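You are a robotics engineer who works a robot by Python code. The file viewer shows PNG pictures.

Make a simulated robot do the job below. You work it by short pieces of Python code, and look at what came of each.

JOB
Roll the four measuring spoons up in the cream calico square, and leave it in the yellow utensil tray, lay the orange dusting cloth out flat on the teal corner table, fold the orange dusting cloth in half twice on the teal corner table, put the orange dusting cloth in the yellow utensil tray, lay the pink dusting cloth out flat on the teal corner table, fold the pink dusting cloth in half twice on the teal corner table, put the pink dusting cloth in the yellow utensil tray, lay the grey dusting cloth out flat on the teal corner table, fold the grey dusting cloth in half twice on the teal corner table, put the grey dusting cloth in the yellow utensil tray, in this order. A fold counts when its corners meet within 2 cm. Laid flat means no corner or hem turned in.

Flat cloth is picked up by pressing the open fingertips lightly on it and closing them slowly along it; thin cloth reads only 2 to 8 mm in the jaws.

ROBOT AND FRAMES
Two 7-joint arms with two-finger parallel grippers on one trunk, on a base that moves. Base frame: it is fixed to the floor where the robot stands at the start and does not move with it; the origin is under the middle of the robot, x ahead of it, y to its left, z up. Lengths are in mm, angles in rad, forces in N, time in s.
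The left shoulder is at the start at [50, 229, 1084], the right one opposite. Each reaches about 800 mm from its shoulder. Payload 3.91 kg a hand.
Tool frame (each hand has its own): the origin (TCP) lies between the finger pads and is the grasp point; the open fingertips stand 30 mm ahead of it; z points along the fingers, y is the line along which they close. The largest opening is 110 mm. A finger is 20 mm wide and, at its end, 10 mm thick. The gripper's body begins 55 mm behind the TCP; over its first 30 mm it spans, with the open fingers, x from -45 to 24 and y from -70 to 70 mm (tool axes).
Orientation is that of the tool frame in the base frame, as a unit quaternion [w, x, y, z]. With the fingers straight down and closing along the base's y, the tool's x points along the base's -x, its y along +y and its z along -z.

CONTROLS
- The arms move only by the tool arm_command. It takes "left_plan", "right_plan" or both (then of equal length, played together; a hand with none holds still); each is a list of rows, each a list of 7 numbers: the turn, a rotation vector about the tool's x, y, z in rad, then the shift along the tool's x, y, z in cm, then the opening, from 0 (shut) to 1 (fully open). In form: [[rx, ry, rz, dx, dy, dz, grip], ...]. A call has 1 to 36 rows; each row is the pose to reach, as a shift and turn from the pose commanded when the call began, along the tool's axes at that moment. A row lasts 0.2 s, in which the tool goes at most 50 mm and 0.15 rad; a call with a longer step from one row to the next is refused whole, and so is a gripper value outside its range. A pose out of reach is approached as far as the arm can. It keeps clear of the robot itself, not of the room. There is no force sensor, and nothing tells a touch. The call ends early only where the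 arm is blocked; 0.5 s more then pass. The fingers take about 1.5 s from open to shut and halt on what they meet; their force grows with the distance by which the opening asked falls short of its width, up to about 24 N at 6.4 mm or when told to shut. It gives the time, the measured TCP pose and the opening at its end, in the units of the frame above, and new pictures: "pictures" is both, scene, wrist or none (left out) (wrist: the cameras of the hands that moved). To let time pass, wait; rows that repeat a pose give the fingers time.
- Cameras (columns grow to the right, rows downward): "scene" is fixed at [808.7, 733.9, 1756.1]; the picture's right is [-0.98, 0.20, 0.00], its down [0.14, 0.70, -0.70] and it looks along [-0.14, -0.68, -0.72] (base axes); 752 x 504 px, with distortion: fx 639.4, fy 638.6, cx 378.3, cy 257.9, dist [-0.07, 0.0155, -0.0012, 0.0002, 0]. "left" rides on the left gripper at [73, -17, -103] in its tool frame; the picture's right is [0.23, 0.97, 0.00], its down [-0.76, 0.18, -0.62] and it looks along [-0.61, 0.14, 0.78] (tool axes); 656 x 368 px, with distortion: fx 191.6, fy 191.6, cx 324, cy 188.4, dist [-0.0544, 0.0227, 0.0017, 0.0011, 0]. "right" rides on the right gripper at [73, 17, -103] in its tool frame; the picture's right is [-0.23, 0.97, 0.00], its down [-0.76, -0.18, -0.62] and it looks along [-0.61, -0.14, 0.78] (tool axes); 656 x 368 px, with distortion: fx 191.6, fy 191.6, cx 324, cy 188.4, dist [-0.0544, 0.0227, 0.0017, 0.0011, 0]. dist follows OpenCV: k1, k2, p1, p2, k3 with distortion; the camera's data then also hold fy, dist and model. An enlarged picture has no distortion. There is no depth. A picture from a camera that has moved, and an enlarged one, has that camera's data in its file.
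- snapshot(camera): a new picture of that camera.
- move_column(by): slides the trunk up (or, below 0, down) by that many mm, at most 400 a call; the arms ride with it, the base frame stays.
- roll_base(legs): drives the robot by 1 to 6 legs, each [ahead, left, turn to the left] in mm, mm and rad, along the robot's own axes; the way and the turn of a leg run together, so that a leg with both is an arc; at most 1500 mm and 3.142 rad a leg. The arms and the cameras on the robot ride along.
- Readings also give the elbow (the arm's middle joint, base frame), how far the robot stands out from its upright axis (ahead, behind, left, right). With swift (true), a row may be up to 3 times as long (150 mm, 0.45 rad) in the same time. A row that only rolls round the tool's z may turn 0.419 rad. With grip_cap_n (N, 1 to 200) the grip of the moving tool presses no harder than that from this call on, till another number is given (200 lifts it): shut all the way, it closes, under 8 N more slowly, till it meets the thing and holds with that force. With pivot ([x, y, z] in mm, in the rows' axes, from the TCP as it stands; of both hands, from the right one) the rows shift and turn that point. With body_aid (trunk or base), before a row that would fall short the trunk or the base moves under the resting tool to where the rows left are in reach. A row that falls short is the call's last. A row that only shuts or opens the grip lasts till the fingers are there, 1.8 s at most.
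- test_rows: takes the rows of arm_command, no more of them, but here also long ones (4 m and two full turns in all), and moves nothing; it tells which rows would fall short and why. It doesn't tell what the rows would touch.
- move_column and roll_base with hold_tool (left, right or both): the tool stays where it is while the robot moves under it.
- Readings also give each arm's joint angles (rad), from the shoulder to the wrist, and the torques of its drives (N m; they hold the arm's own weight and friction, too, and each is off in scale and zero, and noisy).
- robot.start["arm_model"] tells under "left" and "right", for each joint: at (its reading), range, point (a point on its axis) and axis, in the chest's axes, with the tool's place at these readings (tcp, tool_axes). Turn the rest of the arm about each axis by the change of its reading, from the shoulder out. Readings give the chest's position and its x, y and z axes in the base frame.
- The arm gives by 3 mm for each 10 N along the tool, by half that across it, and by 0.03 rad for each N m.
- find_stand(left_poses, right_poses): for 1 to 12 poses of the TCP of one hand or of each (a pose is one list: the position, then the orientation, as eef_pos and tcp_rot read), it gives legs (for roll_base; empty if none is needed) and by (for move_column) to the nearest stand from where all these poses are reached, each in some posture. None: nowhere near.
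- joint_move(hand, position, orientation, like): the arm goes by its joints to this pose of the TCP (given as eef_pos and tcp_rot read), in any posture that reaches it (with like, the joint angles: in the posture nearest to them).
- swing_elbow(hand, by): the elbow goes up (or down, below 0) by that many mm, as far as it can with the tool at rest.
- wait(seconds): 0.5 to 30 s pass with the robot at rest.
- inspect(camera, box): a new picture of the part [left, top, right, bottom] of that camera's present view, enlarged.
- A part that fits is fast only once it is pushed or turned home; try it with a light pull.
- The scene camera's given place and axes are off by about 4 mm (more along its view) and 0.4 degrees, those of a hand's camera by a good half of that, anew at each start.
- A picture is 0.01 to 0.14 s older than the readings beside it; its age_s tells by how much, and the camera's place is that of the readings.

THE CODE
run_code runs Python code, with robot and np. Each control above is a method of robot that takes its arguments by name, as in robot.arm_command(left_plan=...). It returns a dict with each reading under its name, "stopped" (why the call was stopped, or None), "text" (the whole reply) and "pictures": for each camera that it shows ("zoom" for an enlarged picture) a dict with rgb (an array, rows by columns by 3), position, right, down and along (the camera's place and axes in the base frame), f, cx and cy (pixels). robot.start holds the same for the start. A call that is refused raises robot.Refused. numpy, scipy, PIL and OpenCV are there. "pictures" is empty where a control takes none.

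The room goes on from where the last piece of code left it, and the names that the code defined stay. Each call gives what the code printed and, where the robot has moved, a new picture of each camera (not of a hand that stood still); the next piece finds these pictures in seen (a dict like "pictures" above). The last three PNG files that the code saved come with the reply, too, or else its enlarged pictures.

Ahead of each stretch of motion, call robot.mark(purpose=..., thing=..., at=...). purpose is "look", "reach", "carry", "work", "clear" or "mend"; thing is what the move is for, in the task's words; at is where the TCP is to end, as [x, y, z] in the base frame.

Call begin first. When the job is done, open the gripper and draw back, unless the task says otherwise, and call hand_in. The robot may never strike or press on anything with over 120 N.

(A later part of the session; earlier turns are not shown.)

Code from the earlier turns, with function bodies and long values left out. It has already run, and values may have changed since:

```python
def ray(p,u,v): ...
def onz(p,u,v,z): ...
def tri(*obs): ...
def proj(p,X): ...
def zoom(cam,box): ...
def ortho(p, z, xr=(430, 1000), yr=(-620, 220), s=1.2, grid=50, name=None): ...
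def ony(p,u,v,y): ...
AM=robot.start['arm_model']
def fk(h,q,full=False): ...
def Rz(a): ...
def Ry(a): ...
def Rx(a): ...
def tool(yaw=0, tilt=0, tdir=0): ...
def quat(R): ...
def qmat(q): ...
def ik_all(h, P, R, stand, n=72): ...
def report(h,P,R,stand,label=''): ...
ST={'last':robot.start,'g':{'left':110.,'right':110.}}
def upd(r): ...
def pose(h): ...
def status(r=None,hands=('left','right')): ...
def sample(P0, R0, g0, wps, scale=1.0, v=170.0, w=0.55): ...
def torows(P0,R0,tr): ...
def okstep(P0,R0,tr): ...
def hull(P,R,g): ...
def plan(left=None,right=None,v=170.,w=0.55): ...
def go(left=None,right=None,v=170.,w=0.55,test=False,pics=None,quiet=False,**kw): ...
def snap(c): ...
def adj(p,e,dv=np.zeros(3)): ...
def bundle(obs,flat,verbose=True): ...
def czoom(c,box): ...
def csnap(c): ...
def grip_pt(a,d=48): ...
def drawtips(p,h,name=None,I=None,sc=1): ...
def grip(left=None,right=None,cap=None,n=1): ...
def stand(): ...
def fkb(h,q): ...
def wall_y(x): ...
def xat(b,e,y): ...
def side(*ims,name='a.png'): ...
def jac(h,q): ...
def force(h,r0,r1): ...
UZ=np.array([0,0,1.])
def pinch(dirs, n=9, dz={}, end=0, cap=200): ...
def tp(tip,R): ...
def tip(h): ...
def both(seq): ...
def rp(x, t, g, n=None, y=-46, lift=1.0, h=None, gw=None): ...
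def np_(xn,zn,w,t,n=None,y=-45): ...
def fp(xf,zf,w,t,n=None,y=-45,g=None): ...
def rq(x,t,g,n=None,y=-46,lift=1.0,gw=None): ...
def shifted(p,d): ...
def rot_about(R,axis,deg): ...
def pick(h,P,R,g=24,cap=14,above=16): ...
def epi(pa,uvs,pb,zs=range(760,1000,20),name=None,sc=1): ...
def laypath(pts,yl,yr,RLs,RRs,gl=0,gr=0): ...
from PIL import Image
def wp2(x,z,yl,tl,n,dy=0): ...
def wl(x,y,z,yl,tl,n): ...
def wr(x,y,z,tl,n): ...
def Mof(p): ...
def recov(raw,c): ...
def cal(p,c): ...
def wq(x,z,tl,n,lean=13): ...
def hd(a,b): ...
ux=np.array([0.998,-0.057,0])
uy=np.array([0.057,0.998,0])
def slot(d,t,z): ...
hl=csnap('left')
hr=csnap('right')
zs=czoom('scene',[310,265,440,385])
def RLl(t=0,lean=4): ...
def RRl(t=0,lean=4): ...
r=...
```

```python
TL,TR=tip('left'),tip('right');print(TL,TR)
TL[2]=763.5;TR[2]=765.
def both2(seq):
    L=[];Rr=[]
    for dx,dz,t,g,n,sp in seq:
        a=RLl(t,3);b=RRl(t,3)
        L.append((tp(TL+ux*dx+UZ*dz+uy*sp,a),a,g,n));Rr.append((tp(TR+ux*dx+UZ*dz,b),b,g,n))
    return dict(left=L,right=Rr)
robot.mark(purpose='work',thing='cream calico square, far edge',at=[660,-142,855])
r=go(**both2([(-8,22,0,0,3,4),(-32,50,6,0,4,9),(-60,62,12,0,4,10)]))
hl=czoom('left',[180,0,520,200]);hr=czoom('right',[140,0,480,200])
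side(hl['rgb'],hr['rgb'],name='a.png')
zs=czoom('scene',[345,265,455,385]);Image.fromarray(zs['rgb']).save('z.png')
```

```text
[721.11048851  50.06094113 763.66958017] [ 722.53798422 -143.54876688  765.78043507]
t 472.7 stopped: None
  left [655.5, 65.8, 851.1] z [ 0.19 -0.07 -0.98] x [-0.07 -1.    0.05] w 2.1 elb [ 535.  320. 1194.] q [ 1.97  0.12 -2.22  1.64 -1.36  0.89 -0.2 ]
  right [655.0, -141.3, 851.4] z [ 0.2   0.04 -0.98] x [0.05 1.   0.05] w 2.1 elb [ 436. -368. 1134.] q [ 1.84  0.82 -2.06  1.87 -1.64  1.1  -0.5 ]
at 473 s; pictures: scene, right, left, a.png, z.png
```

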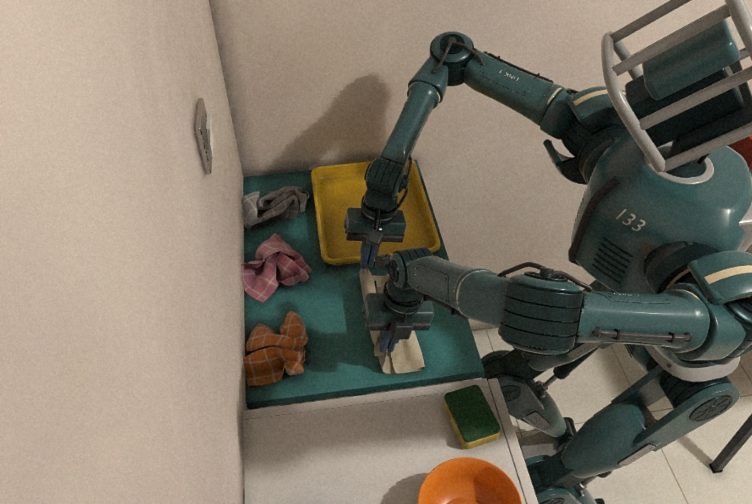

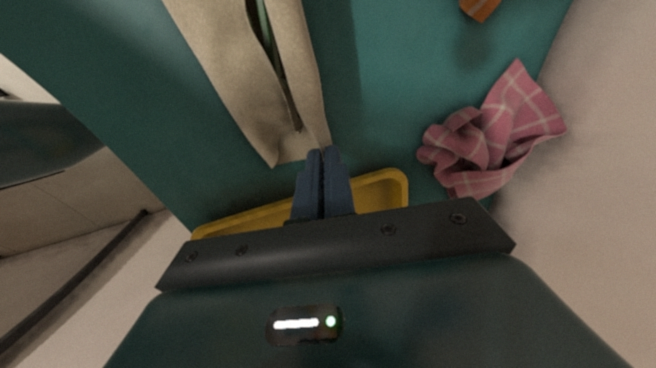

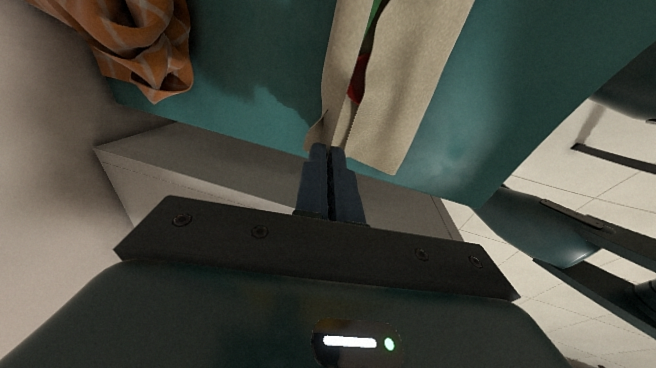

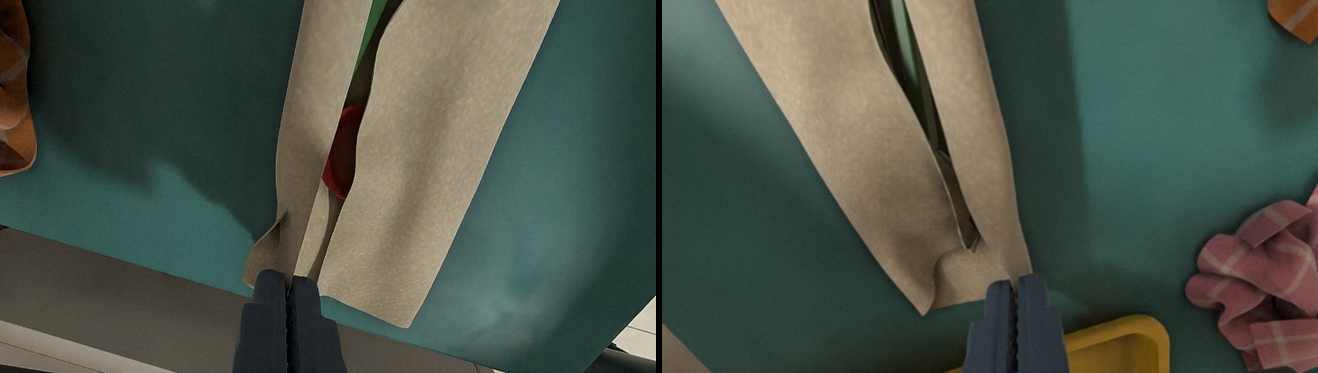

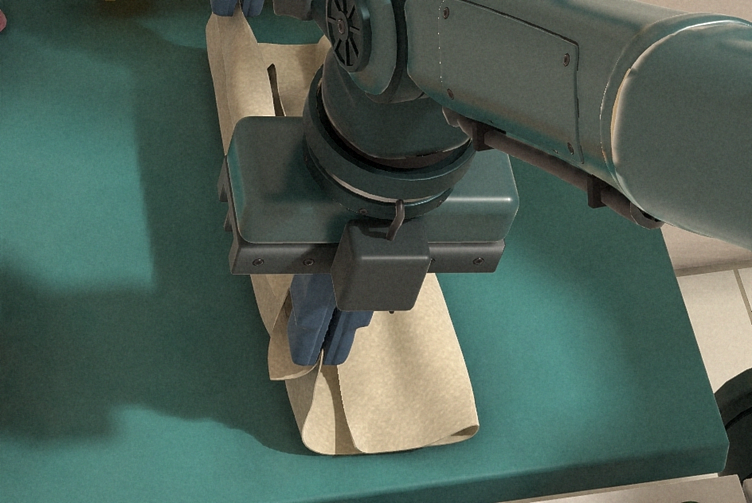

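```python
robot.mark(purpose='work',thing='cream calico square, far edge',at=[590,-138,825])
r0=ST['last']
r=go(**both2([(-88,58,18,0,3,10),(-112,46,24,0,3,10),(-128,34,28,0,3,10)]))
hl=czoom('left',[140,0,480,200]);hr=czoom('right',[160,0,500,200])
side(hl['rgb'],hr['rgb'],name='a.png')
zs=czoom('scene',[360,265,470,385]);Image.fromarray(zs['rgb']).save('z.png')
side(ortho(hl,778,(540,680),(-30,120),3.5,grid=10),ortho(hr,779,(540,680),(-180,-30),3.5,grid=10),name='b.png')
```

```text
t 474.9 stopped: None
  left [579.5, 69.1, 823.9] z [ 0.47 -0.08 -0.88] x [-0.08 -1.    0.05] w 2.1 elb [ 530.  291. 1205.] q [ 2.01  0.02 -2.29  2.06 -2.06  0.93  0.64]
  right [580.7, -137.4, 825.8] z [ 0.47  0.02 -0.88] x [0.04 1.   0.04] w 2.1 elb [ 398. -402. 1112.] q [ 1.78  0.98 -2.18  2.32 -2.32  1.08  0.01]
at 475 s; pictures: scene, right, left, a.png, z.png, b.png
```

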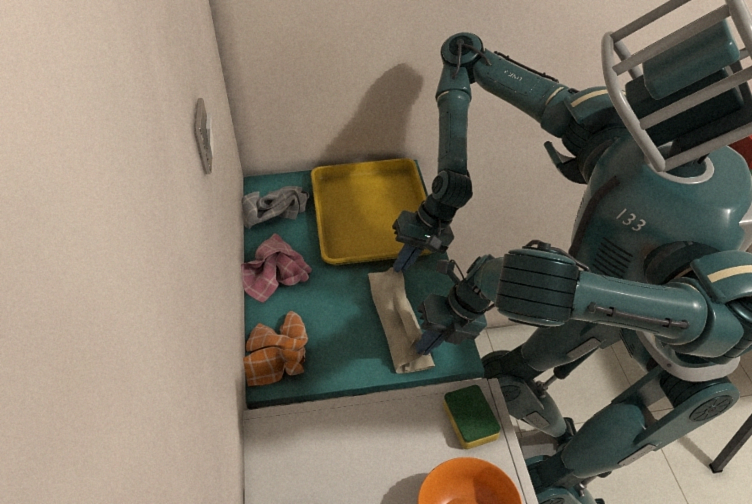

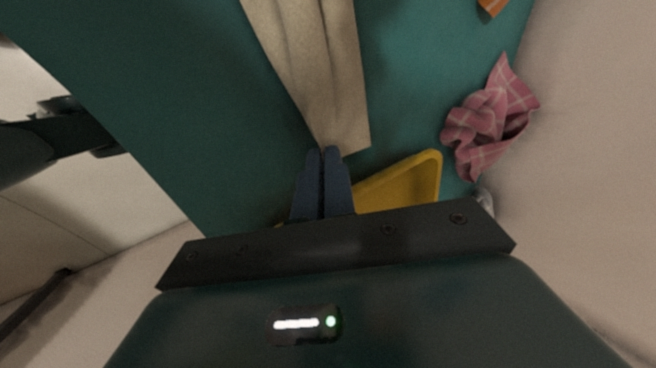

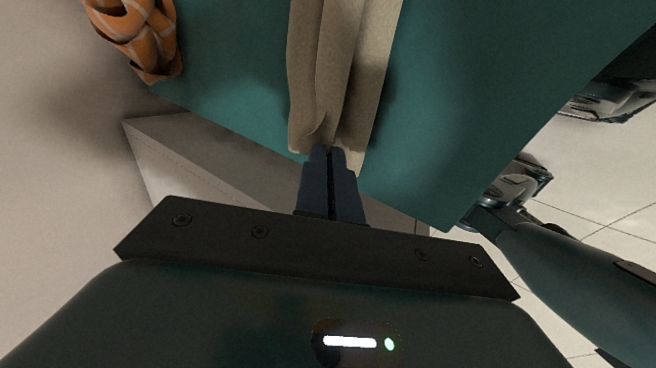

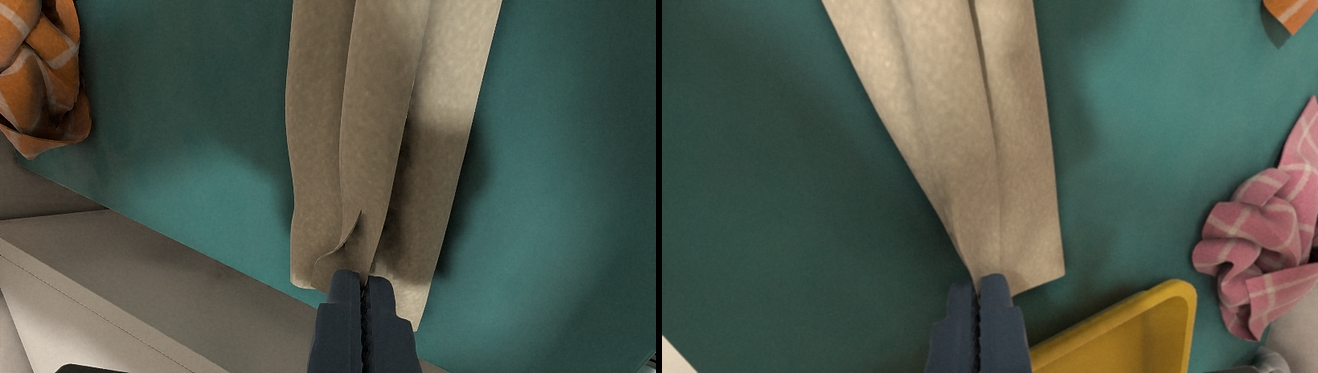

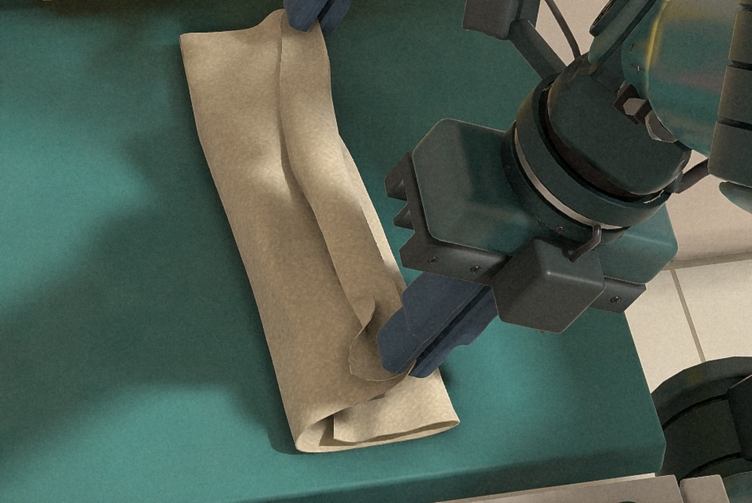

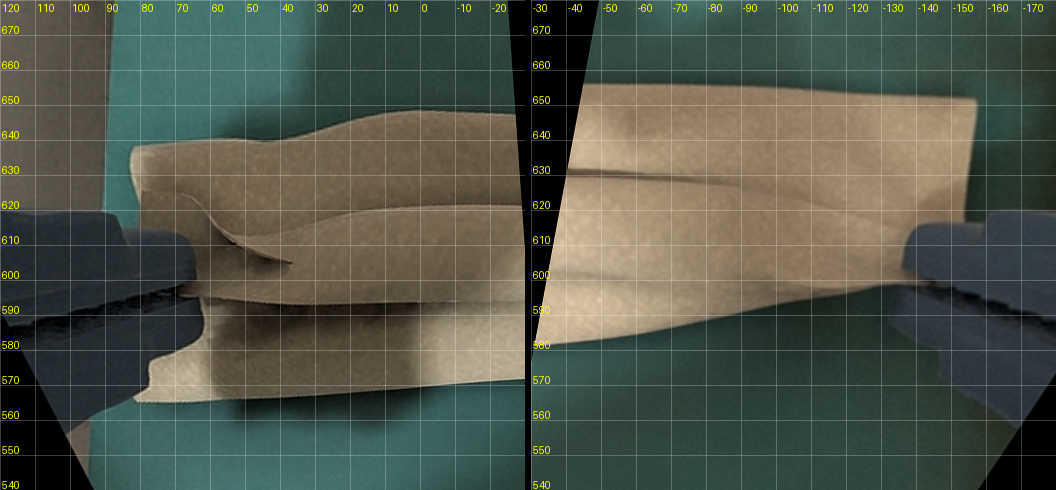

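```python
r=go(**both2([(-134,22,28,0,3,10)]),quiet=True)
robot.mark(purpose='clear',thing='cream calico square',at=[560,-137,860])
r=go(**both2([(-138,20,26,16,3,10),(-160,19,12,20,4,10),(-172,20,4,22,2,10),(-168,62,0,40,4,14)]))
hl=czoom('left',[140,0,480,200]);hr=czoom('right',[160,0,500,200])
side(hl['rgb'],hr['rgb'],name='a.png')
zs=czoom('scene',[360,265,470,385]);Image.fromarray(zs['rgb']).save('z.png')
side(ortho(hl,775,(530,680),(-30,120),3.5,grid=10),ortho(hr,776,(530,680),(-180,-30),3.5,grid=10),name='b.png')
```

```text
t 479.3 stopped: None
  left [554.6, 74.8, 855.9] z [ 0.   -0.05 -1.  ] x [-0.06 -1.    0.05] w 39.8 elb [ 531.  341. 1201.] q [ 2.    0.19 -2.14  1.91 -1.28  0.96 -0.08]
  right [554.1, -134.8, 856.6] z [ 0.01  0.05 -1.  ] x [0.05 1.   0.05] w 40.2 elb [ 407. -393. 1132.] q [ 1.86  0.94 -2.04  2.13 -1.53  1.23 -0.41]
at 479 s; pictures: scene, right, left, a.png, z.png, b.png
```

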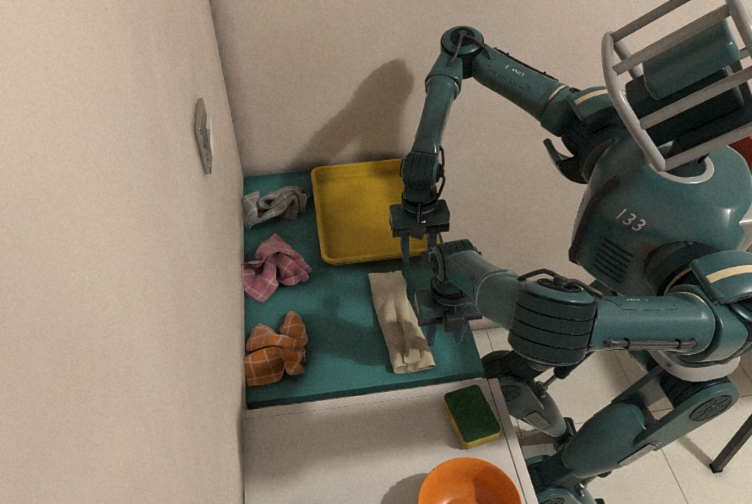

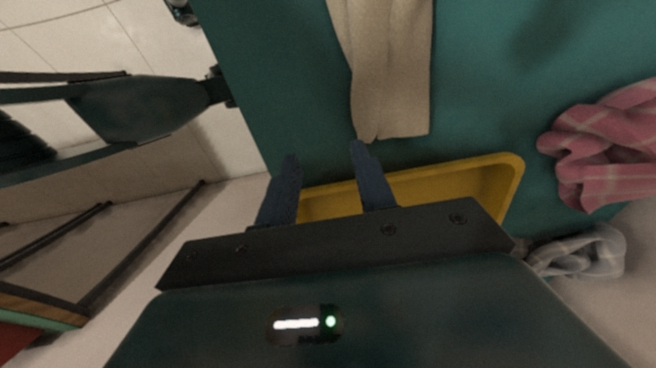

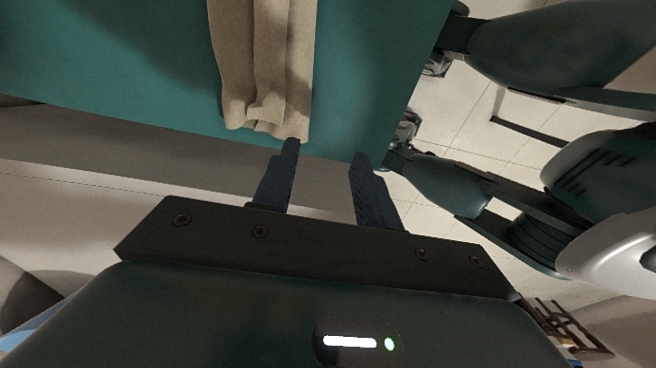

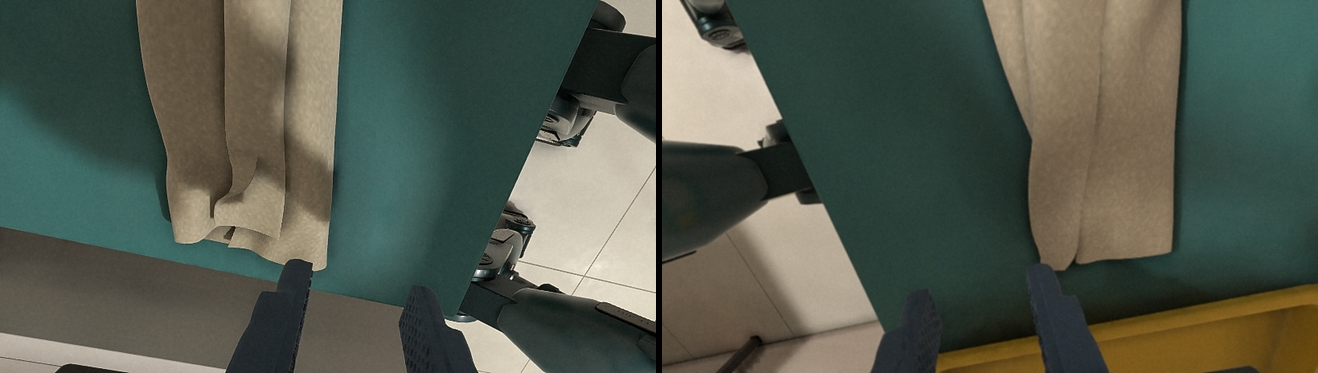

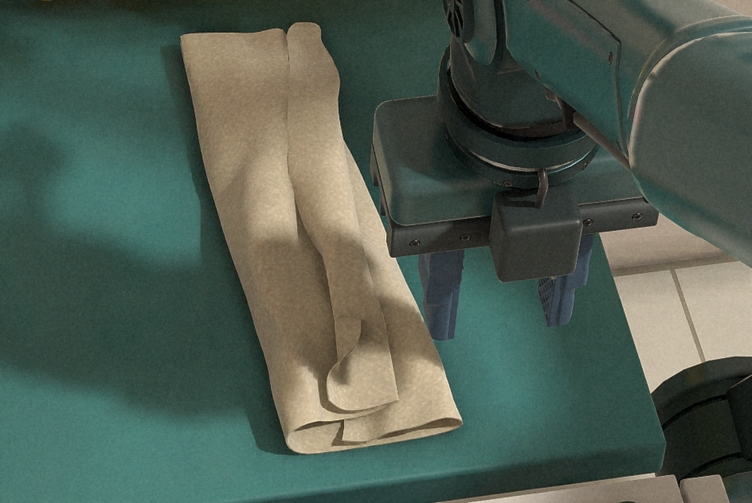

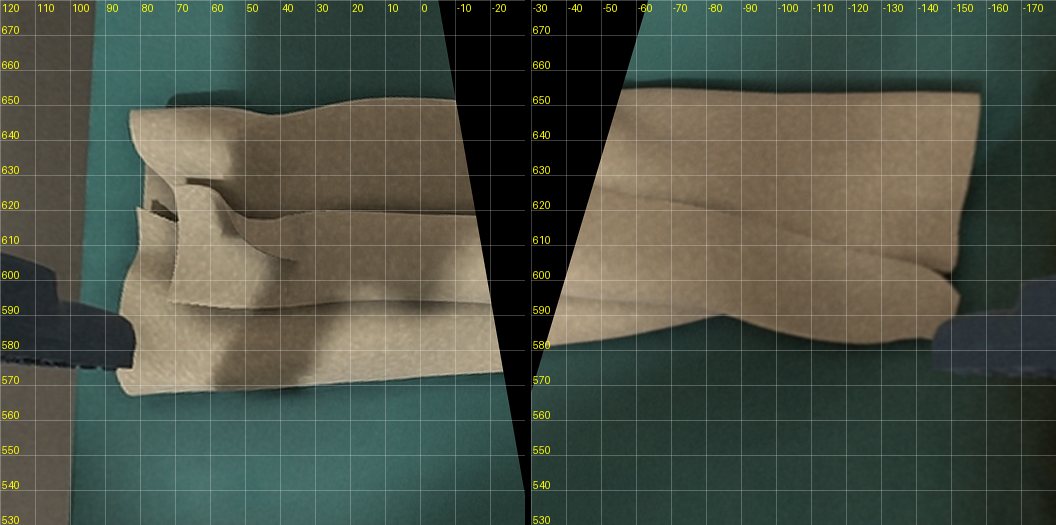

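```python
zl=czoom('left',[210,60,330,150]);zr=czoom('right',[330,60,450,150]);side(zl['rgb'],zr['rgb'],name='a.png')
zs=czoom('scene',[390,335,445,380]);zs2=czoom('scene',[365,265,420,310]);side(zs['rgb'],zs2['rgb'],name='z.png')
```

```text
at 479 s; pictures: a.png, z.png
```

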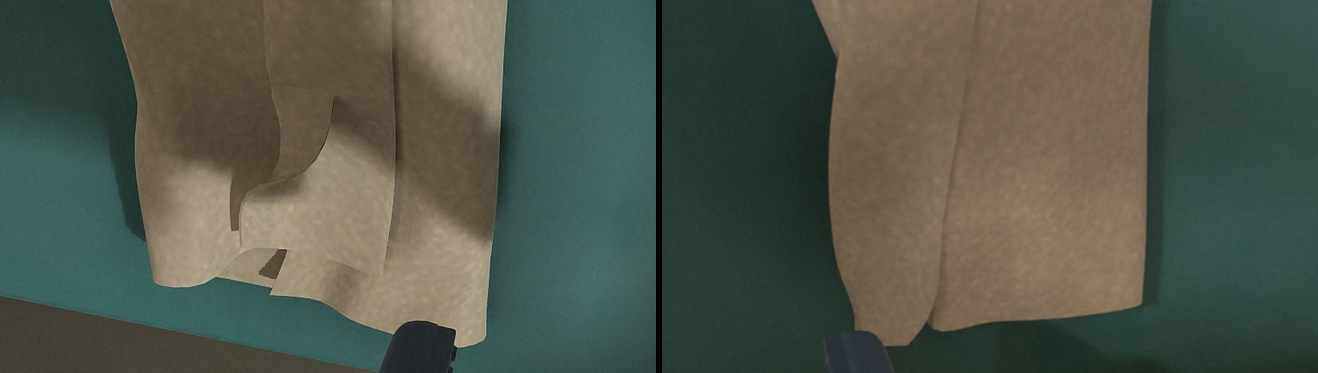

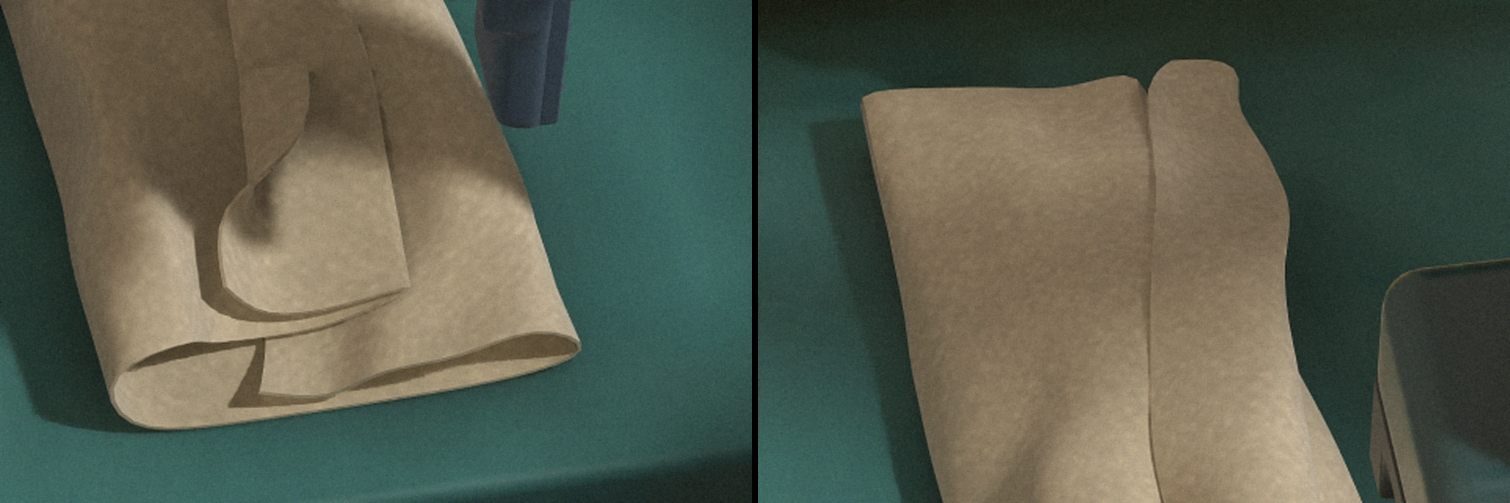

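```python
for x,t,lean in [(690,35,20),(675,35,18),(660,35,18),(560,30,15),(545,30,15),(545,20,15),(545,35,18)]:
    a=RLl(t,lean);b=RRl(t,0)
    L=[(tp([605,66,800],RLl(0,lean)),RLl(0,lean),90,2),(tp([610,-80,850],RLl(t/2,lean)),RLl(t/2,lean),0,4),(tp([x+3,-245-(x-545)*.057,830],a),a,0,4),(tp([x+3,-245-(x-545)*.057,772],a),a,0,4)]
    Rr=[(tp([615,-140,800],RRl(0,0)),RRl(0,0),90,2),(tp([610,-285,850],RRl(t/2,0)),RRl(t/2,0),0,4),(tp([x-3,-445-(x-545)*.057,830],b),b,0,4),(tp([x-3,-445-(x-545)*.057,772],b),b,0,4)]
    print('---',x,t,lean);go(left=L,right=Rr,test=True)
```

```text
--- 690 35 20
left rows 21 min tip z 763 body z 785 max x 717 y -295..167
right rows 21 min tip z 766 body z 801 max x 697 y -499..-44
left hand would fall short: row 14, 15, 16, 17, 18, 19, 20, 21 (row 14: joint 2 at its end (1 is at the shoulder); short by 31.0 mm and 0.052 rad; no clear posture reaches the last pose from here; it does with the base 0.0 mm ahead and -100.0 to the left and the trunk moved by -150.0; with body_aid the robot looks for a place from which the rows are in reach)
--- 675 35 18
left rows 18 min tip z 764 body z 787 max x 701 y -299..162
right rows 18 min tip z 766 body z 801 max x 686 y -498..-44
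left hand would fall short: row 12, 13, 14, 15, 16, 17, 18 (row 12: joint 2 at its end (1 is at the shoulder); short by 30.0 mm and 0.052 rad; no clear posture reaches the last pose from here; it does with the base 71.0 mm ahead and -71.0 to the left and the trunk moved by 150.0; with body_aid the robot looks for a place from which the rows are in reach)
--- 660 35 18
left rows 18 min tip z 764 body z 787 max x 686 y -298..162
right rows 18 min tip z 766 body z 801 max x 686 y -497..-44
left hand would fall short: row 12, 13, 14, 15, 16, 17, 18 (row 12: joint 2 at its end (1 is at the shoulder); short by 25.0 mm and 0.035 rad; no clear posture reaches the last pose from here; it does with the base -71.0 mm ahead and -71.0 to the left and the trunk moved by -150.0; with body_aid the robot looks for a place from which the rows are in reach)
--- 560 30 15
left rows 18 min tip z 765 body z 798 max x 680 y -301..155
right rows 18 min tip z 767 body z 811 max x 686 y -492..-44
left hand would fall short: row 12, 13, 14, 15, 16, 17, 18 (row 12: joint 2 at its end (1 is at the shoulder); short by 33.0 mm and 0.052 rad; no clear posture reaches the last pose from here; it does with the base 71.0 mm ahead and -71.0 to the left; with body_aid the robot looks for a place from which the rows are in reach)
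--- 545 30 15
left rows 18 min tip z 765 body z 798 max x 680 y -300..155
right rows 18 min tip z 767 body z 811 max x 686 y -491..-44
left hand would fall short: row 12, 13, 14, 15, 16, 17, 18 (row 12: joint 2 at its end (1 is at the shoulder); short by 34.0 mm and 0.052 rad; no clear posture reaches the last pose from here; it does with the base 0.0 mm ahead and -100.0 to the left; with body_aid the robot looks for a place from which the rows are in reach)
--- 545 20 15
left rows 18 min tip z 766 body z 814 max x 680 y -302..155
right rows 18 min tip z 769 body z 828 max x 686 y -492..-44
left hand would fall short: row 12, 13, 14, 15, 16, 17, 18 (row 12: joint 2 at its end (1 is at the shoulder); short by 34.0 mm and 0.035 rad; no clear posture reaches the last pose from here; it does with the base 71.0 mm ahead and -71.0 to the left; it does with the tool turned by [-0.401, -0.332, -0.035] rad about the base axes; with body_aid the robot looks for a place from which the rows are in reach)
--- 545 35 18
left rows 18 min tip z 764 body z 787 max x 680 y -292..162
right rows 18 min tip z 766 body z 801 max x 686 y -490..-44
left hand would fall short: row 12, 13, 14, 15, 16, 17, 18 (row 12: joint 2 at its end (1 is at the shoulder); short by 24.0 mm and 0.035 rad; no clear posture reaches the last pose from here; it does with the base 0.0 mm ahead and -100.0 to the left; with body_aid the robot looks for a place from which the rows are in reach)
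at 479 s; pictures: scene
```

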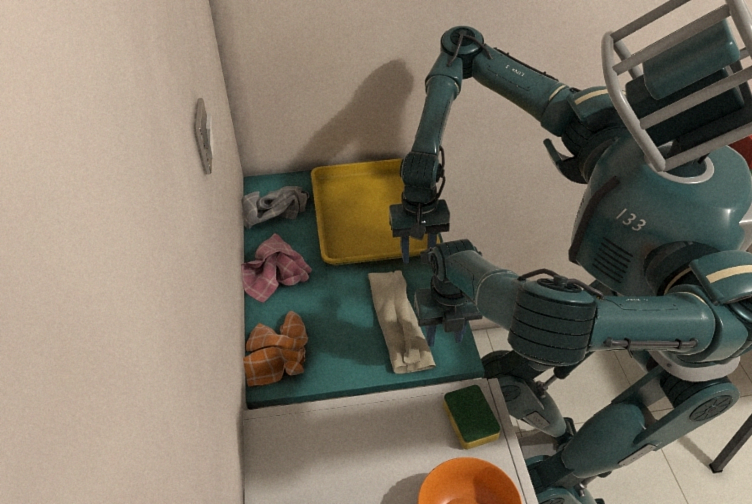

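```python
def reach_ok(h,wps):
    t=sample(*pose(h),ST['g'][h],wps,1.0,170.,0.55);k=int(np.ceil(len(t)/36))
    s=robot.test_rows(**{h+'_plan':torows(*pose(h),t[::-1][::k][::-1])})['text']
    return 'ok' if 'every row' in s else s[s.find('short by'):][:22]+('|trunk' if 'last pose is in reach with the trunk' in s else '')
for x in (560,620,680):
  for lean in (25,33,42):
    out=[]
    for t in (0,15,28):
        a=RLl(t,lean)
        L=[(tp([605,66,800],RLl(0,15)),RLl(0,15),90,2),(tp([610,-80,850],RLl(t/2,lean)),RLl(t/2,lean),0,4),(tp([x+3,-243-(x-545)*.057,825],a),a,0,4),(tp([x+3,-243-(x-545)*.057,775],a),a,0,4)]
        hb=hull(L[-1][0],a,0)[1];i=hb[:,2].argmin()
        out.append('%d:%s low%s'%(t,reach_ok('left',L),hb[i].round()))
    print(x,lean,out)
```

```text
560 25 ['0:short by 42.0 mm and 0 low[ 498. -163.  833.]', '15:short by 12.0 mm and 0 low[ 485. -163.  813.]', '28:short by 36.0 mm and 0 low[ 479. -162.  793.]']
560 33 ['0:short by 44.0 mm and 0 low[ 498. -156.  822.]', '15:short by 53.0 mm and 0 low[ 488. -155.  802.]', '28:short by 16.0 mm and 0 low[ 484. -155.  783.]']
560 42 ['0:short by 34.0 mm and 0 low[ 498. -150.  808.]', '15:short by 44.0 mm and 0 low[ 492. -149.  789.]', '28:short by 49.0 mm and 0|trunk low[ 491. -149.  771.]']
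620 25 ['0:short by 18.0 mm and 0 low[ 558. -167.  833.]', '15:short by 54.0 mm and 0 low[ 545. -166.  813.]', '28:short by 34.0 mm and 0 low[ 539. -166.  793.]']
620 33 ['0:short by 16.0 mm and 0 low[ 558. -159.  822.]', '15:short by 50.0 mm and 0 low[ 548. -159.  802.]', '28:short by 13.0 mm and 0|trunk low[ 544. -159.  783.]']
620 42 ['0:short by 17.0 mm and 0|trunk low[ 558. -153.  808.]', '15:short by 37.0 mm and 0|trunk low[ 552. -153.  789.]', '28:short by 45.0 mm and 0|trunk low[ 551. -153.  771.]']
680 25 ['0:short by 40.0 mm and 0 low[ 618. -170.  833.]', '15:short by 55.0 mm and 0 low[ 605. -169.  813.]', '28:short by 32.0 mm and 0 low[ 599. -169.  793.]']
680 33 ['0:short by 18.0 mm and 0 low[ 618. -163.  822.]', '15:short by 51.0 mm and 0 low[ 608. -162.  802.]', '28:short by 6.0 mm and 0.|trunk low[ 604. -162.  783.]']
680 42 ['0:short by 22.0 mm and 0 low[ 618. -157.  808.]', '15:short by 29.0 mm and 0|trunk low[ 612. -156.  789.]', '28:short by 45.0 mm and 0|trunk low[ 611. -156.  771.]']
at 479 s; pictures: scene
```

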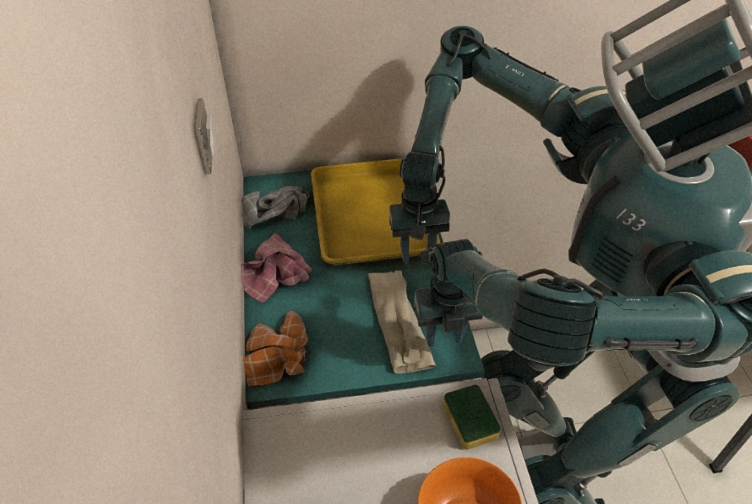

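```python
print([ (j['range']) for j in robot.start['arm_model']['left']['joints']] if 'joints' in robot.start['arm_model']['left'] else robot.start['arm_model']['left'].keys())
a=RLl(0,42);P=tp([623,-247,775],a)
print(robot.test_rows(left_plan=torows(*pose('left'),[(tp([620,-80,850],a),a,0),(P,a,0)]))['text'])
```

```text
dict_keys(['at', 'range', 'point', 'axis', 'slides', 'tcp', 'tool_axes'])
left hand would fall short: row 2 (row 2: the arm would meet the other arm; short by 30.0 mm and 0.0 rad; the last pose is in reach with the trunk moved by -100.0 mm; with body_aid the robot looks for a place from which the rows are in reach)
at 479 s; pictures: scene
```

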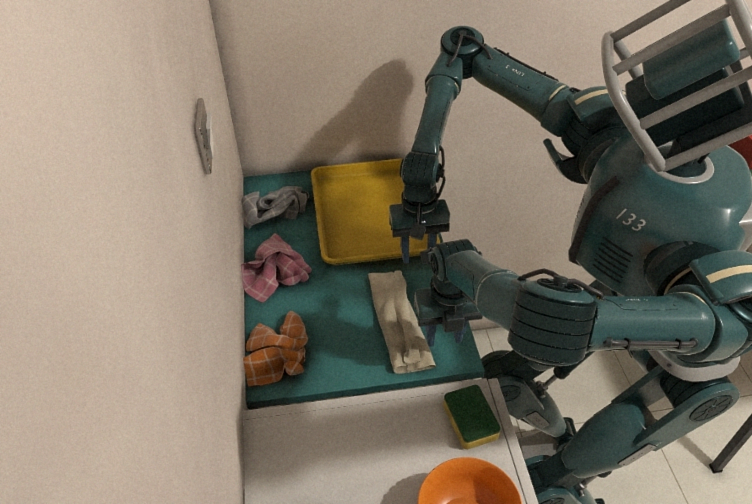

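```python
print(np.round(AM['left']['range'],2).tolist());st=stand();print(st)
for dzc in (0,-100,100):
  s2=list(st);s2[3]+=dzc
  for x in (560,620,680):
    for lean,t in ((20,0),(20,20),(20,35),(30,0),(30,20),(40,0),(40,15)):
        a=RLl(t,lean);best=None
        for y in range(-260,-90,10):
            sol=[s for s in ik_all('left',tp([x,y,780],a),a,s2,48) if s[3].min()>0.03 and s[1][4]<0 and s[1][5]>0]
            if sol: best=(y,[int(sol[0][2][2]),int(sol[-1][2][2])]);break
        print((lean,t),best,end=' ')
    print('| x',x,'dz',dzc)
```

```text
[[-1.15, 2.97], [-0.4, 2.57], [-2.57, 2.57], [0.03, 2.51], [-2.86, 2.86], [-2.01, 2.01], [-3.0, 3.0]]
(184.9, 85.1, np.float64(-0.04171335315852829), 1084.6)
(20, 0) (-200, [993, 1020]) (20, 20) (-200, [918, 1045]) (20, 35) (-200, [917, 997]) (30, 0) (-230, [961, 1031]) (30, 20) (-240, [934, 1004]) (40, 0) (-260, [953, 1002]) (40, 15) (-260, [906, 1027]) | x 560 dz 0
(20, 0) (-180, [988, 1045]) (20, 20) (-200, [951, 1033]) (20, 35) (-210, [941, 979]) (30, 0) (-210, [974, 1044]) (30, 20) (-230, [938, 1034]) (40, 0) (-240, [972, 1018]) (40, 15) (-250, [930, 1033]) | x 620 dz 0
(20, 0) (-150, [1017, 1032]) (20, 20) (-180, [957, 1064]) (20, 35) (-200, [945, 1011]) (30, 0) (-180, [1005, 1029]) (30, 20) (-210, [953, 1047]) (40, 0) (-200, [971, 1037]) (40, 15) (-230, [961, 1028]) | x 680 dz 0
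(20, 0) (-200, [951, 1020]) (20, 20) (-200, [901, 1045]) (20, 35) (-200, [894, 986]) (30, 0) (-230, [923, 1031]) (30, 20) (-240, [918, 1001]) (40, 0) (-260, [903, 1010]) (40, 15) (-260, [870, 1025]) | x 560 dz -100
(20, 0) (-180, [933, 1037]) (20, 20) (-200, [913, 1036]) (20, 35) (-210, [915, 984]) (30, 0) (-220, [950, 996]) (30, 20) (-240, [937, 986]) (40, 0) (-250, [939, 985]) (40, 15) (-260, [903, 1005]) | x 620 dz -100
(20, 0) (-150, [941, 1029]) (20, 20) (-190, [933, 1016]) (20, 35) (-200, [893, 1011]) (30, 0) (-190, [958, 991]) (30, 20) (-220, [919, 1016]) (40, 0) (-220, [953, 974]) (40, 15) (-240, [910, 1003]) | x 680 dz -100
(20, 0) (-180, [1001, 1087]) (20, 20) (-200, [983, 1045]) (20, 35) (-200, [1013, 1022]) (30, 0) (-210, [992, 1079]) (30, 20) (-230, [974, 1039]) (40, 0) (-240, [999, 1054]) (40, 15) (-250, [970, 1049]) | x 560 dz 100
(20, 0) (-160, [1031, 1086]) (20, 20) (-190, [1010, 1058]) (20, 35) (-200, [1006, 1021]) (30, 0) (-190, [1027, 1072]) (30, 20) (-220, [1013, 1045]) (40, 0) (-210, [1011, 1072]) (40, 15) (-230, [990, 1064]) | x 620 dz 100
(20, 0) (-120, [1046, 1097]) (20, 20) (-170, [1046, 1052]) (20, 35) (-180, [1003, 1054]) (30, 0) (-150, [1059, 1071]) (30, 20) (-190, [1012, 1078]) (40, 0) (-160, [1022, 1089]) (40, 15) (-200, [1015, 1072]) | x 680 dz 100
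at 479 s; pictures: none, as the robot has not moved
```

```python
robot.mark(purpose='reach',thing='rolled calico square, both ends',at=[608,78,825])
a=RLl(0,22);b=RRl(0,2)
r=go(left=[(tp([608,66,812],a),a,96,6)],right=[(tp([618,-140,812],b),b,88,6)])
r=upd(robot.swing_elbow(hand='left',by=float(1015-ST['last']['left_elbow'][2])));status(r,('left',))
def carry(x,t,lean,yl,zf=782):
    a0=RLl(0,22);a1=RLl(t*.4,26);a=RLl(t,lean);b1=RRl(t*.4,2);b=RRl(t,2)
    L=[(tp([606,55,830],a0),a0,0,4),(tp([590,-90,846],a1),a1,0,5),(tp([x+12,yl+6,826],a),a,0,6),(tp([x+5,yl,zf],a),a,0,5)]
    Rr=[(tp([612,-142,832],RRl(0,2)),RRl(0,2),0,4),(tp([586,-286,846],b1),b1,0,5),(tp([x+5,yl+6-196,822],b),b,0,6),(tp([x-2,yl-196,zf-6],b),b,0,5)]
    return dict(left=L,right=Rr)
for args in [(550,25,33,-232),(550,25,36,-240),(570,20,33,-232)]:
    print(args);go(**carry(*args),test=True)
```

```text
t 481.0 stopped: None
  left [608.5, 77.6, 839.2] z [-0.03 -0.37 -0.93] x [-0.06 -0.93  0.37] w 95.7 elb [ 533.  409. 1144.] q [ 1.81  0.42 -2.09  1.81 -1.28  0.76 -0.38]
  right [618.5, -141.7, 841.4] z [-0.01  0.03 -1.  ] x [0.06 1.   0.03] w 88.1 elb [ 438. -369. 1123.] q [ 1.78  0.82 -2.01  1.85 -1.48  1.24 -0.56]
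t 482.3 stopped: None
  left [609.1, 77.5, 839.0] z [-0.02 -0.38 -0.93] x [-0.05 -0.92  0.38] w 95.7 elb [ 522.  436. 1022.] q [ 1.34  0.52 -1.52  1.8  -1.66  1.19 -0.32]
(550, 25, 33, -232)
left rows 20 min tip z 773 body z 795 max x 684 y -241..171
right rows 20 min tip z 771 body z 822 max x 690 y -478..-50
every row is in reach
(550, 25, 36, -240)
left rows 20 min tip z 772 body z 791 max x 684 y -248..171
right rows 20 min tip z 771 body z 822 max x 690 y -486..-50
every row is in reach
(570, 20, 33, -232)
left rows 20 min tip z 773 body z 802 max x 684 y -242..171
right rows 20 min tip z 772 body z 830 max x 690 y -479..-50
every row is in reach
at 482 s; pictures: scene, right, left
```

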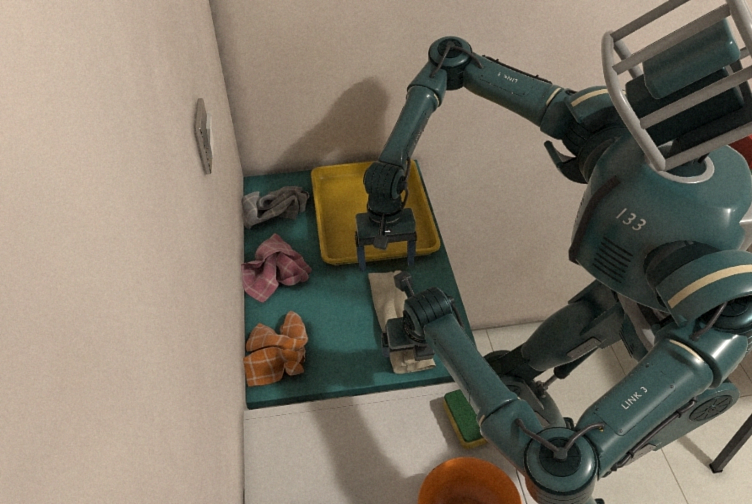

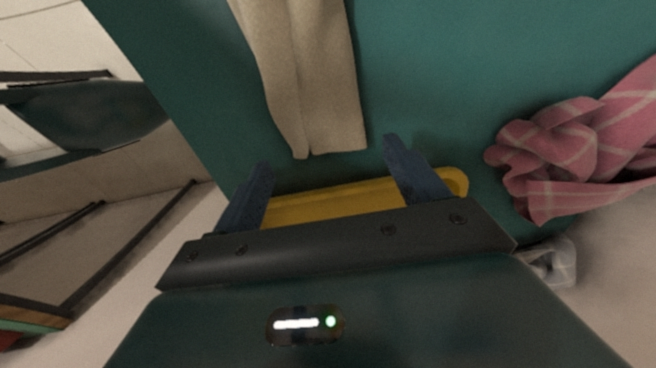

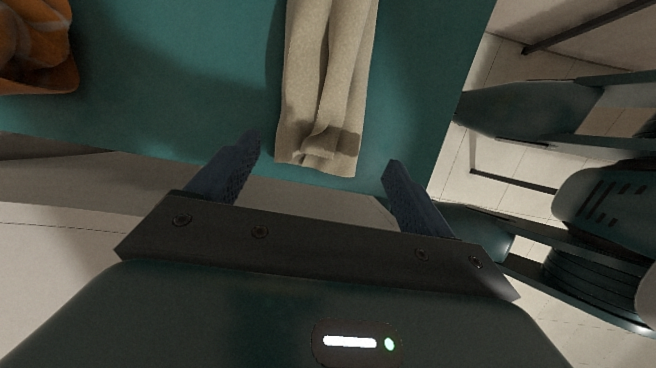

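```python
a=RLl(0,22);b=RRl(0,2)
robot.mark(purpose='reach',thing='rolled calico square, both ends',at=[608,79,794])
r=go(left=[(tp([608,68,780],a),a,96,3),(tp([608,68,766.5],a),a,96,3)],right=[(tp([618,-141,780],b),b,88,3),(tp([618,-141,765.3],b),b,88,3)])
robot.mark(purpose='work',thing='rolled calico square, both ends',at=[614,79,794])
r=go(left=[(tp([614,68,766.5],a),a,42,8)],right=[(tp([620,-141,765.3],b),b,42,8)],grip_cap_n=2)
def look2(bl=[170,0,490,200],br=[170,0,490,200],bs=[360,265,470,385]):
    global hl,hr,zs
    hl=czoom('left',bl);hr=czoom('right',br);side(hl['rgb'],hr['rgb'],name='a.png')
    zs=czoom('scene',bs);Image.fromarray(zs['rgb']).save('z.png')
look2()
```

```text
t 483.7 stopped: None
  left [608.5, 79.3, 795.1] z [-0.02 -0.37 -0.93] x [-0.05 -0.93  0.37] w 95.7 elb [ 518.  433. 1002.] q [ 1.27  0.51 -1.56  1.77 -1.73  1.13 -0.35]
  right [618.1, -141.5, 795.1] z [ 0.    0.04 -1.  ] x [0.06 1.   0.04] w 88.1 elb [ 445. -365. 1102.] q [ 1.68  0.8  -2.05  1.83 -1.57  1.14 -0.55]
t 487.3 stopped: None
  left [613.9, 79.3, 794.7] z [-0.02 -0.38 -0.93] x [-0.06 -0.92  0.38] w 56.8 elb [ 518.  433. 1002.] q [ 1.27  0.5  -1.56  1.75 -1.72  1.12 -0.38]
  right [619.4, -142.1, 795.6] z [ 0.01  0.04 -1.  ] x [0.05 1.   0.04] w 42.1 elb [ 445. -365. 1102.] q [ 1.68  0.8  -2.04  1.82 -1.57  1.14 -0.56]
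at 488 s; pictures: scene, right, left, a.png, z.png
```

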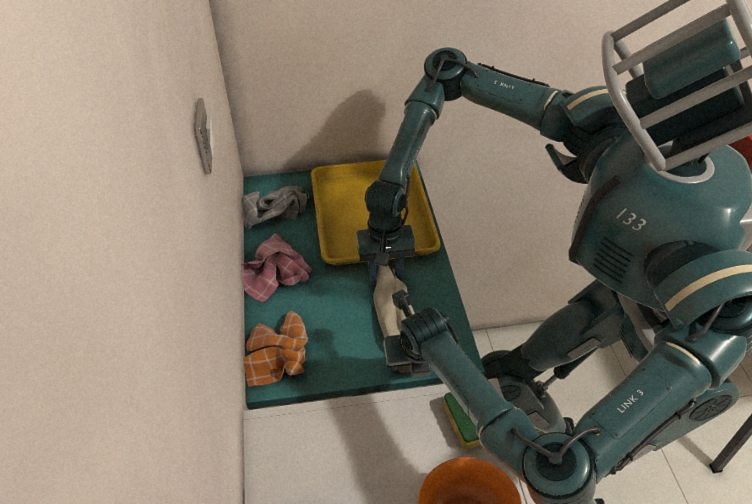

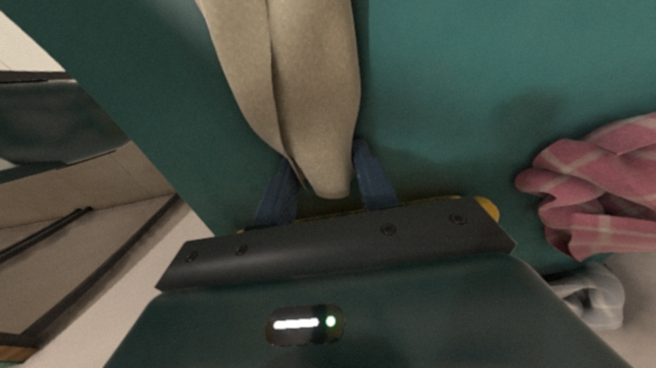

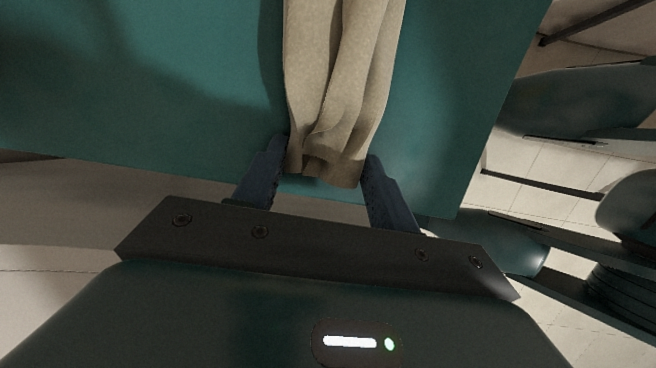

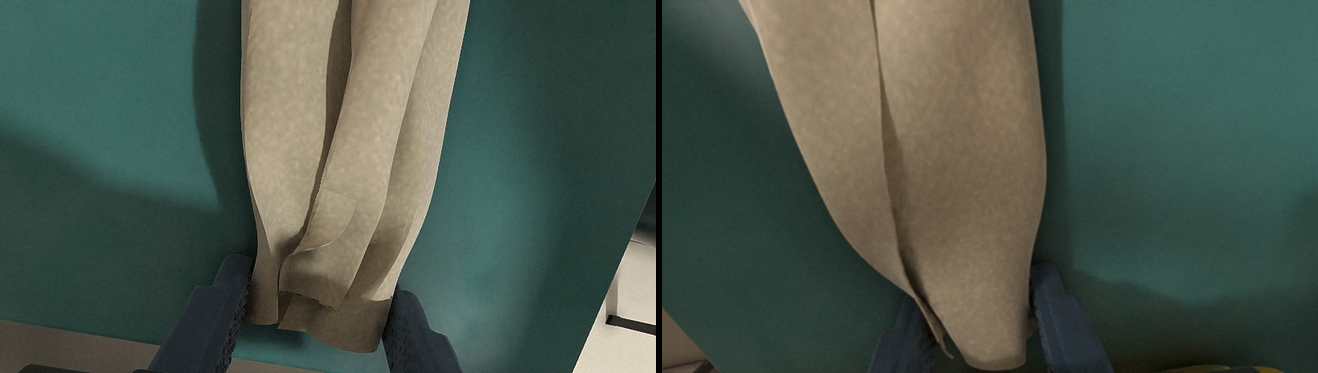

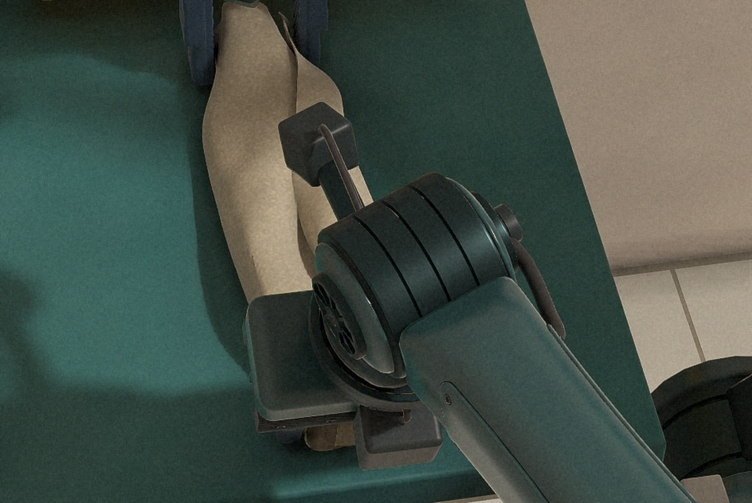

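```python
r=go(left=[(tp([615,66,767.5],a),a,20,10)],right=[(tp([620,-139,765.6],b),b,20,10)],grip_cap_n=2.5)
look2()
```

```text
t 491.3 stopped: None
  left [615.9, 77.4, 795.0] z [-0.02 -0.37 -0.93] x [-0.05 -0.93  0.37] w 20.0 elb [ 519.  430. 1002.] q [ 1.27  0.49 -1.56  1.74 -1.72  1.13 -0.37]
  right [619.8, -140.0, 795.9] z [ 0.    0.04 -1.  ] x [0.06 1.   0.04] w 20.0 elb [ 447. -362. 1105.] q [ 1.7   0.79 -2.06  1.82 -1.56  1.13 -0.56]
at 491 s; pictures: scene, right, left, a.png, z.png
```

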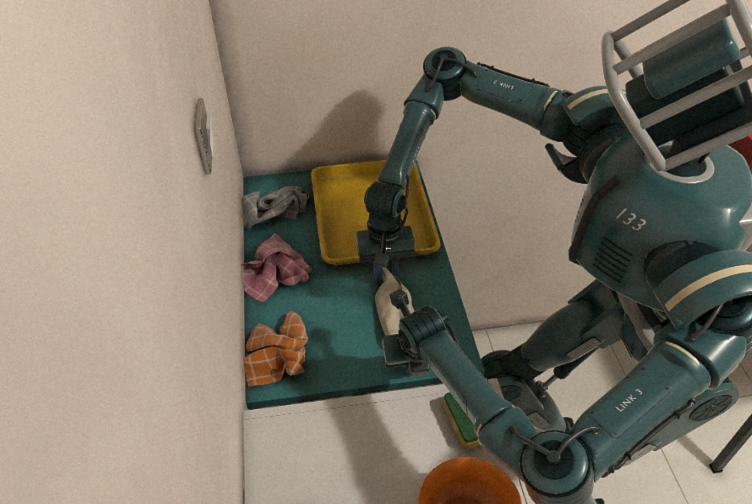

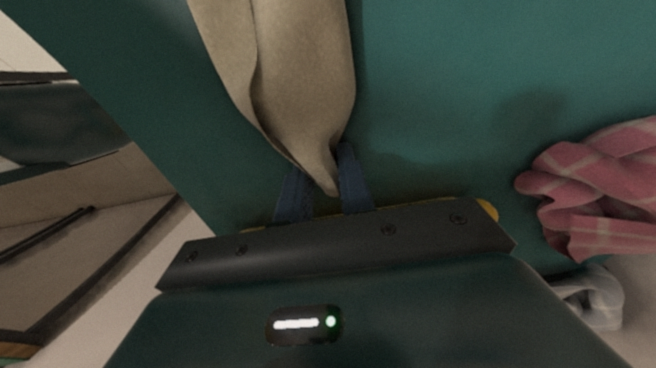

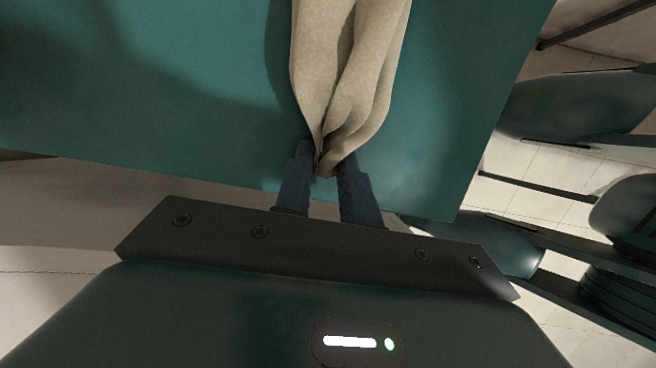

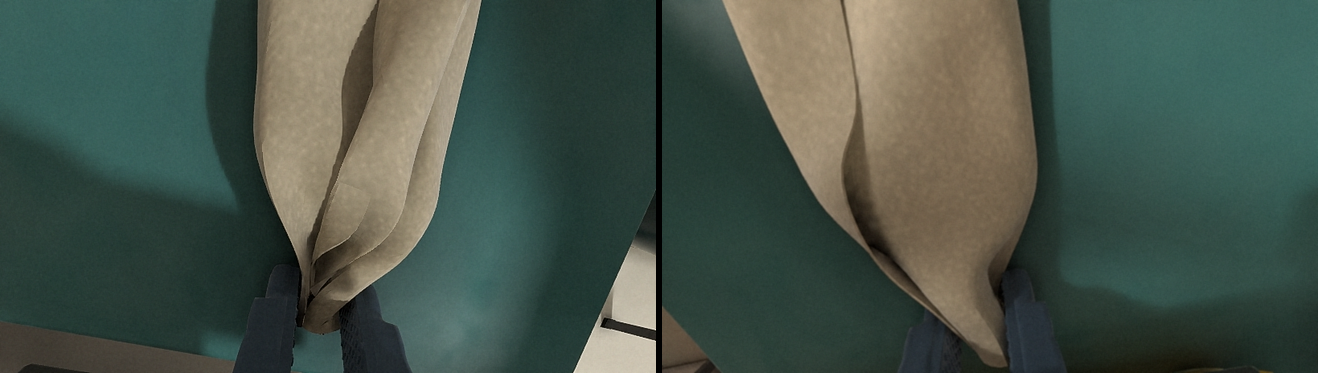

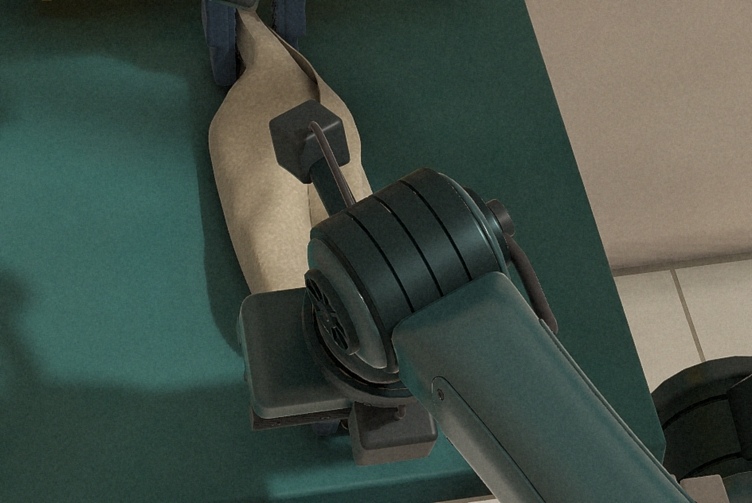

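```python
r=go(left=[(tp([615,64,767.5],a),a,0,8)],right=[(tp([620,-137,765.6],b),b,0,8)],grip_cap_n=3)
r=grip(left=0,right=0,cap=3)
look2(bl=[210,30,450,200],br=[210,30,450,200])
```

```text
t 498.7 stopped: None
  left [615.7, 75.4, 795.1] z [-0.02 -0.38 -0.93] x [-0.06 -0.92  0.38] w 10.3 elb [ 520.  428. 1001.] q [ 1.27  0.49 -1.56  1.73 -1.71  1.13 -0.38]
  right [619.8, -138.4, 796.7] z [ 0.    0.03 -1.  ] x [0.06 1.   0.03] w 9.2 elb [ 449. -361. 1106.] q [ 1.7   0.78 -2.06  1.82 -1.56  1.14 -0.55]
widths 10.3 9.2 None
at 499 s; pictures: scene, right, left, a.png, z.png
```

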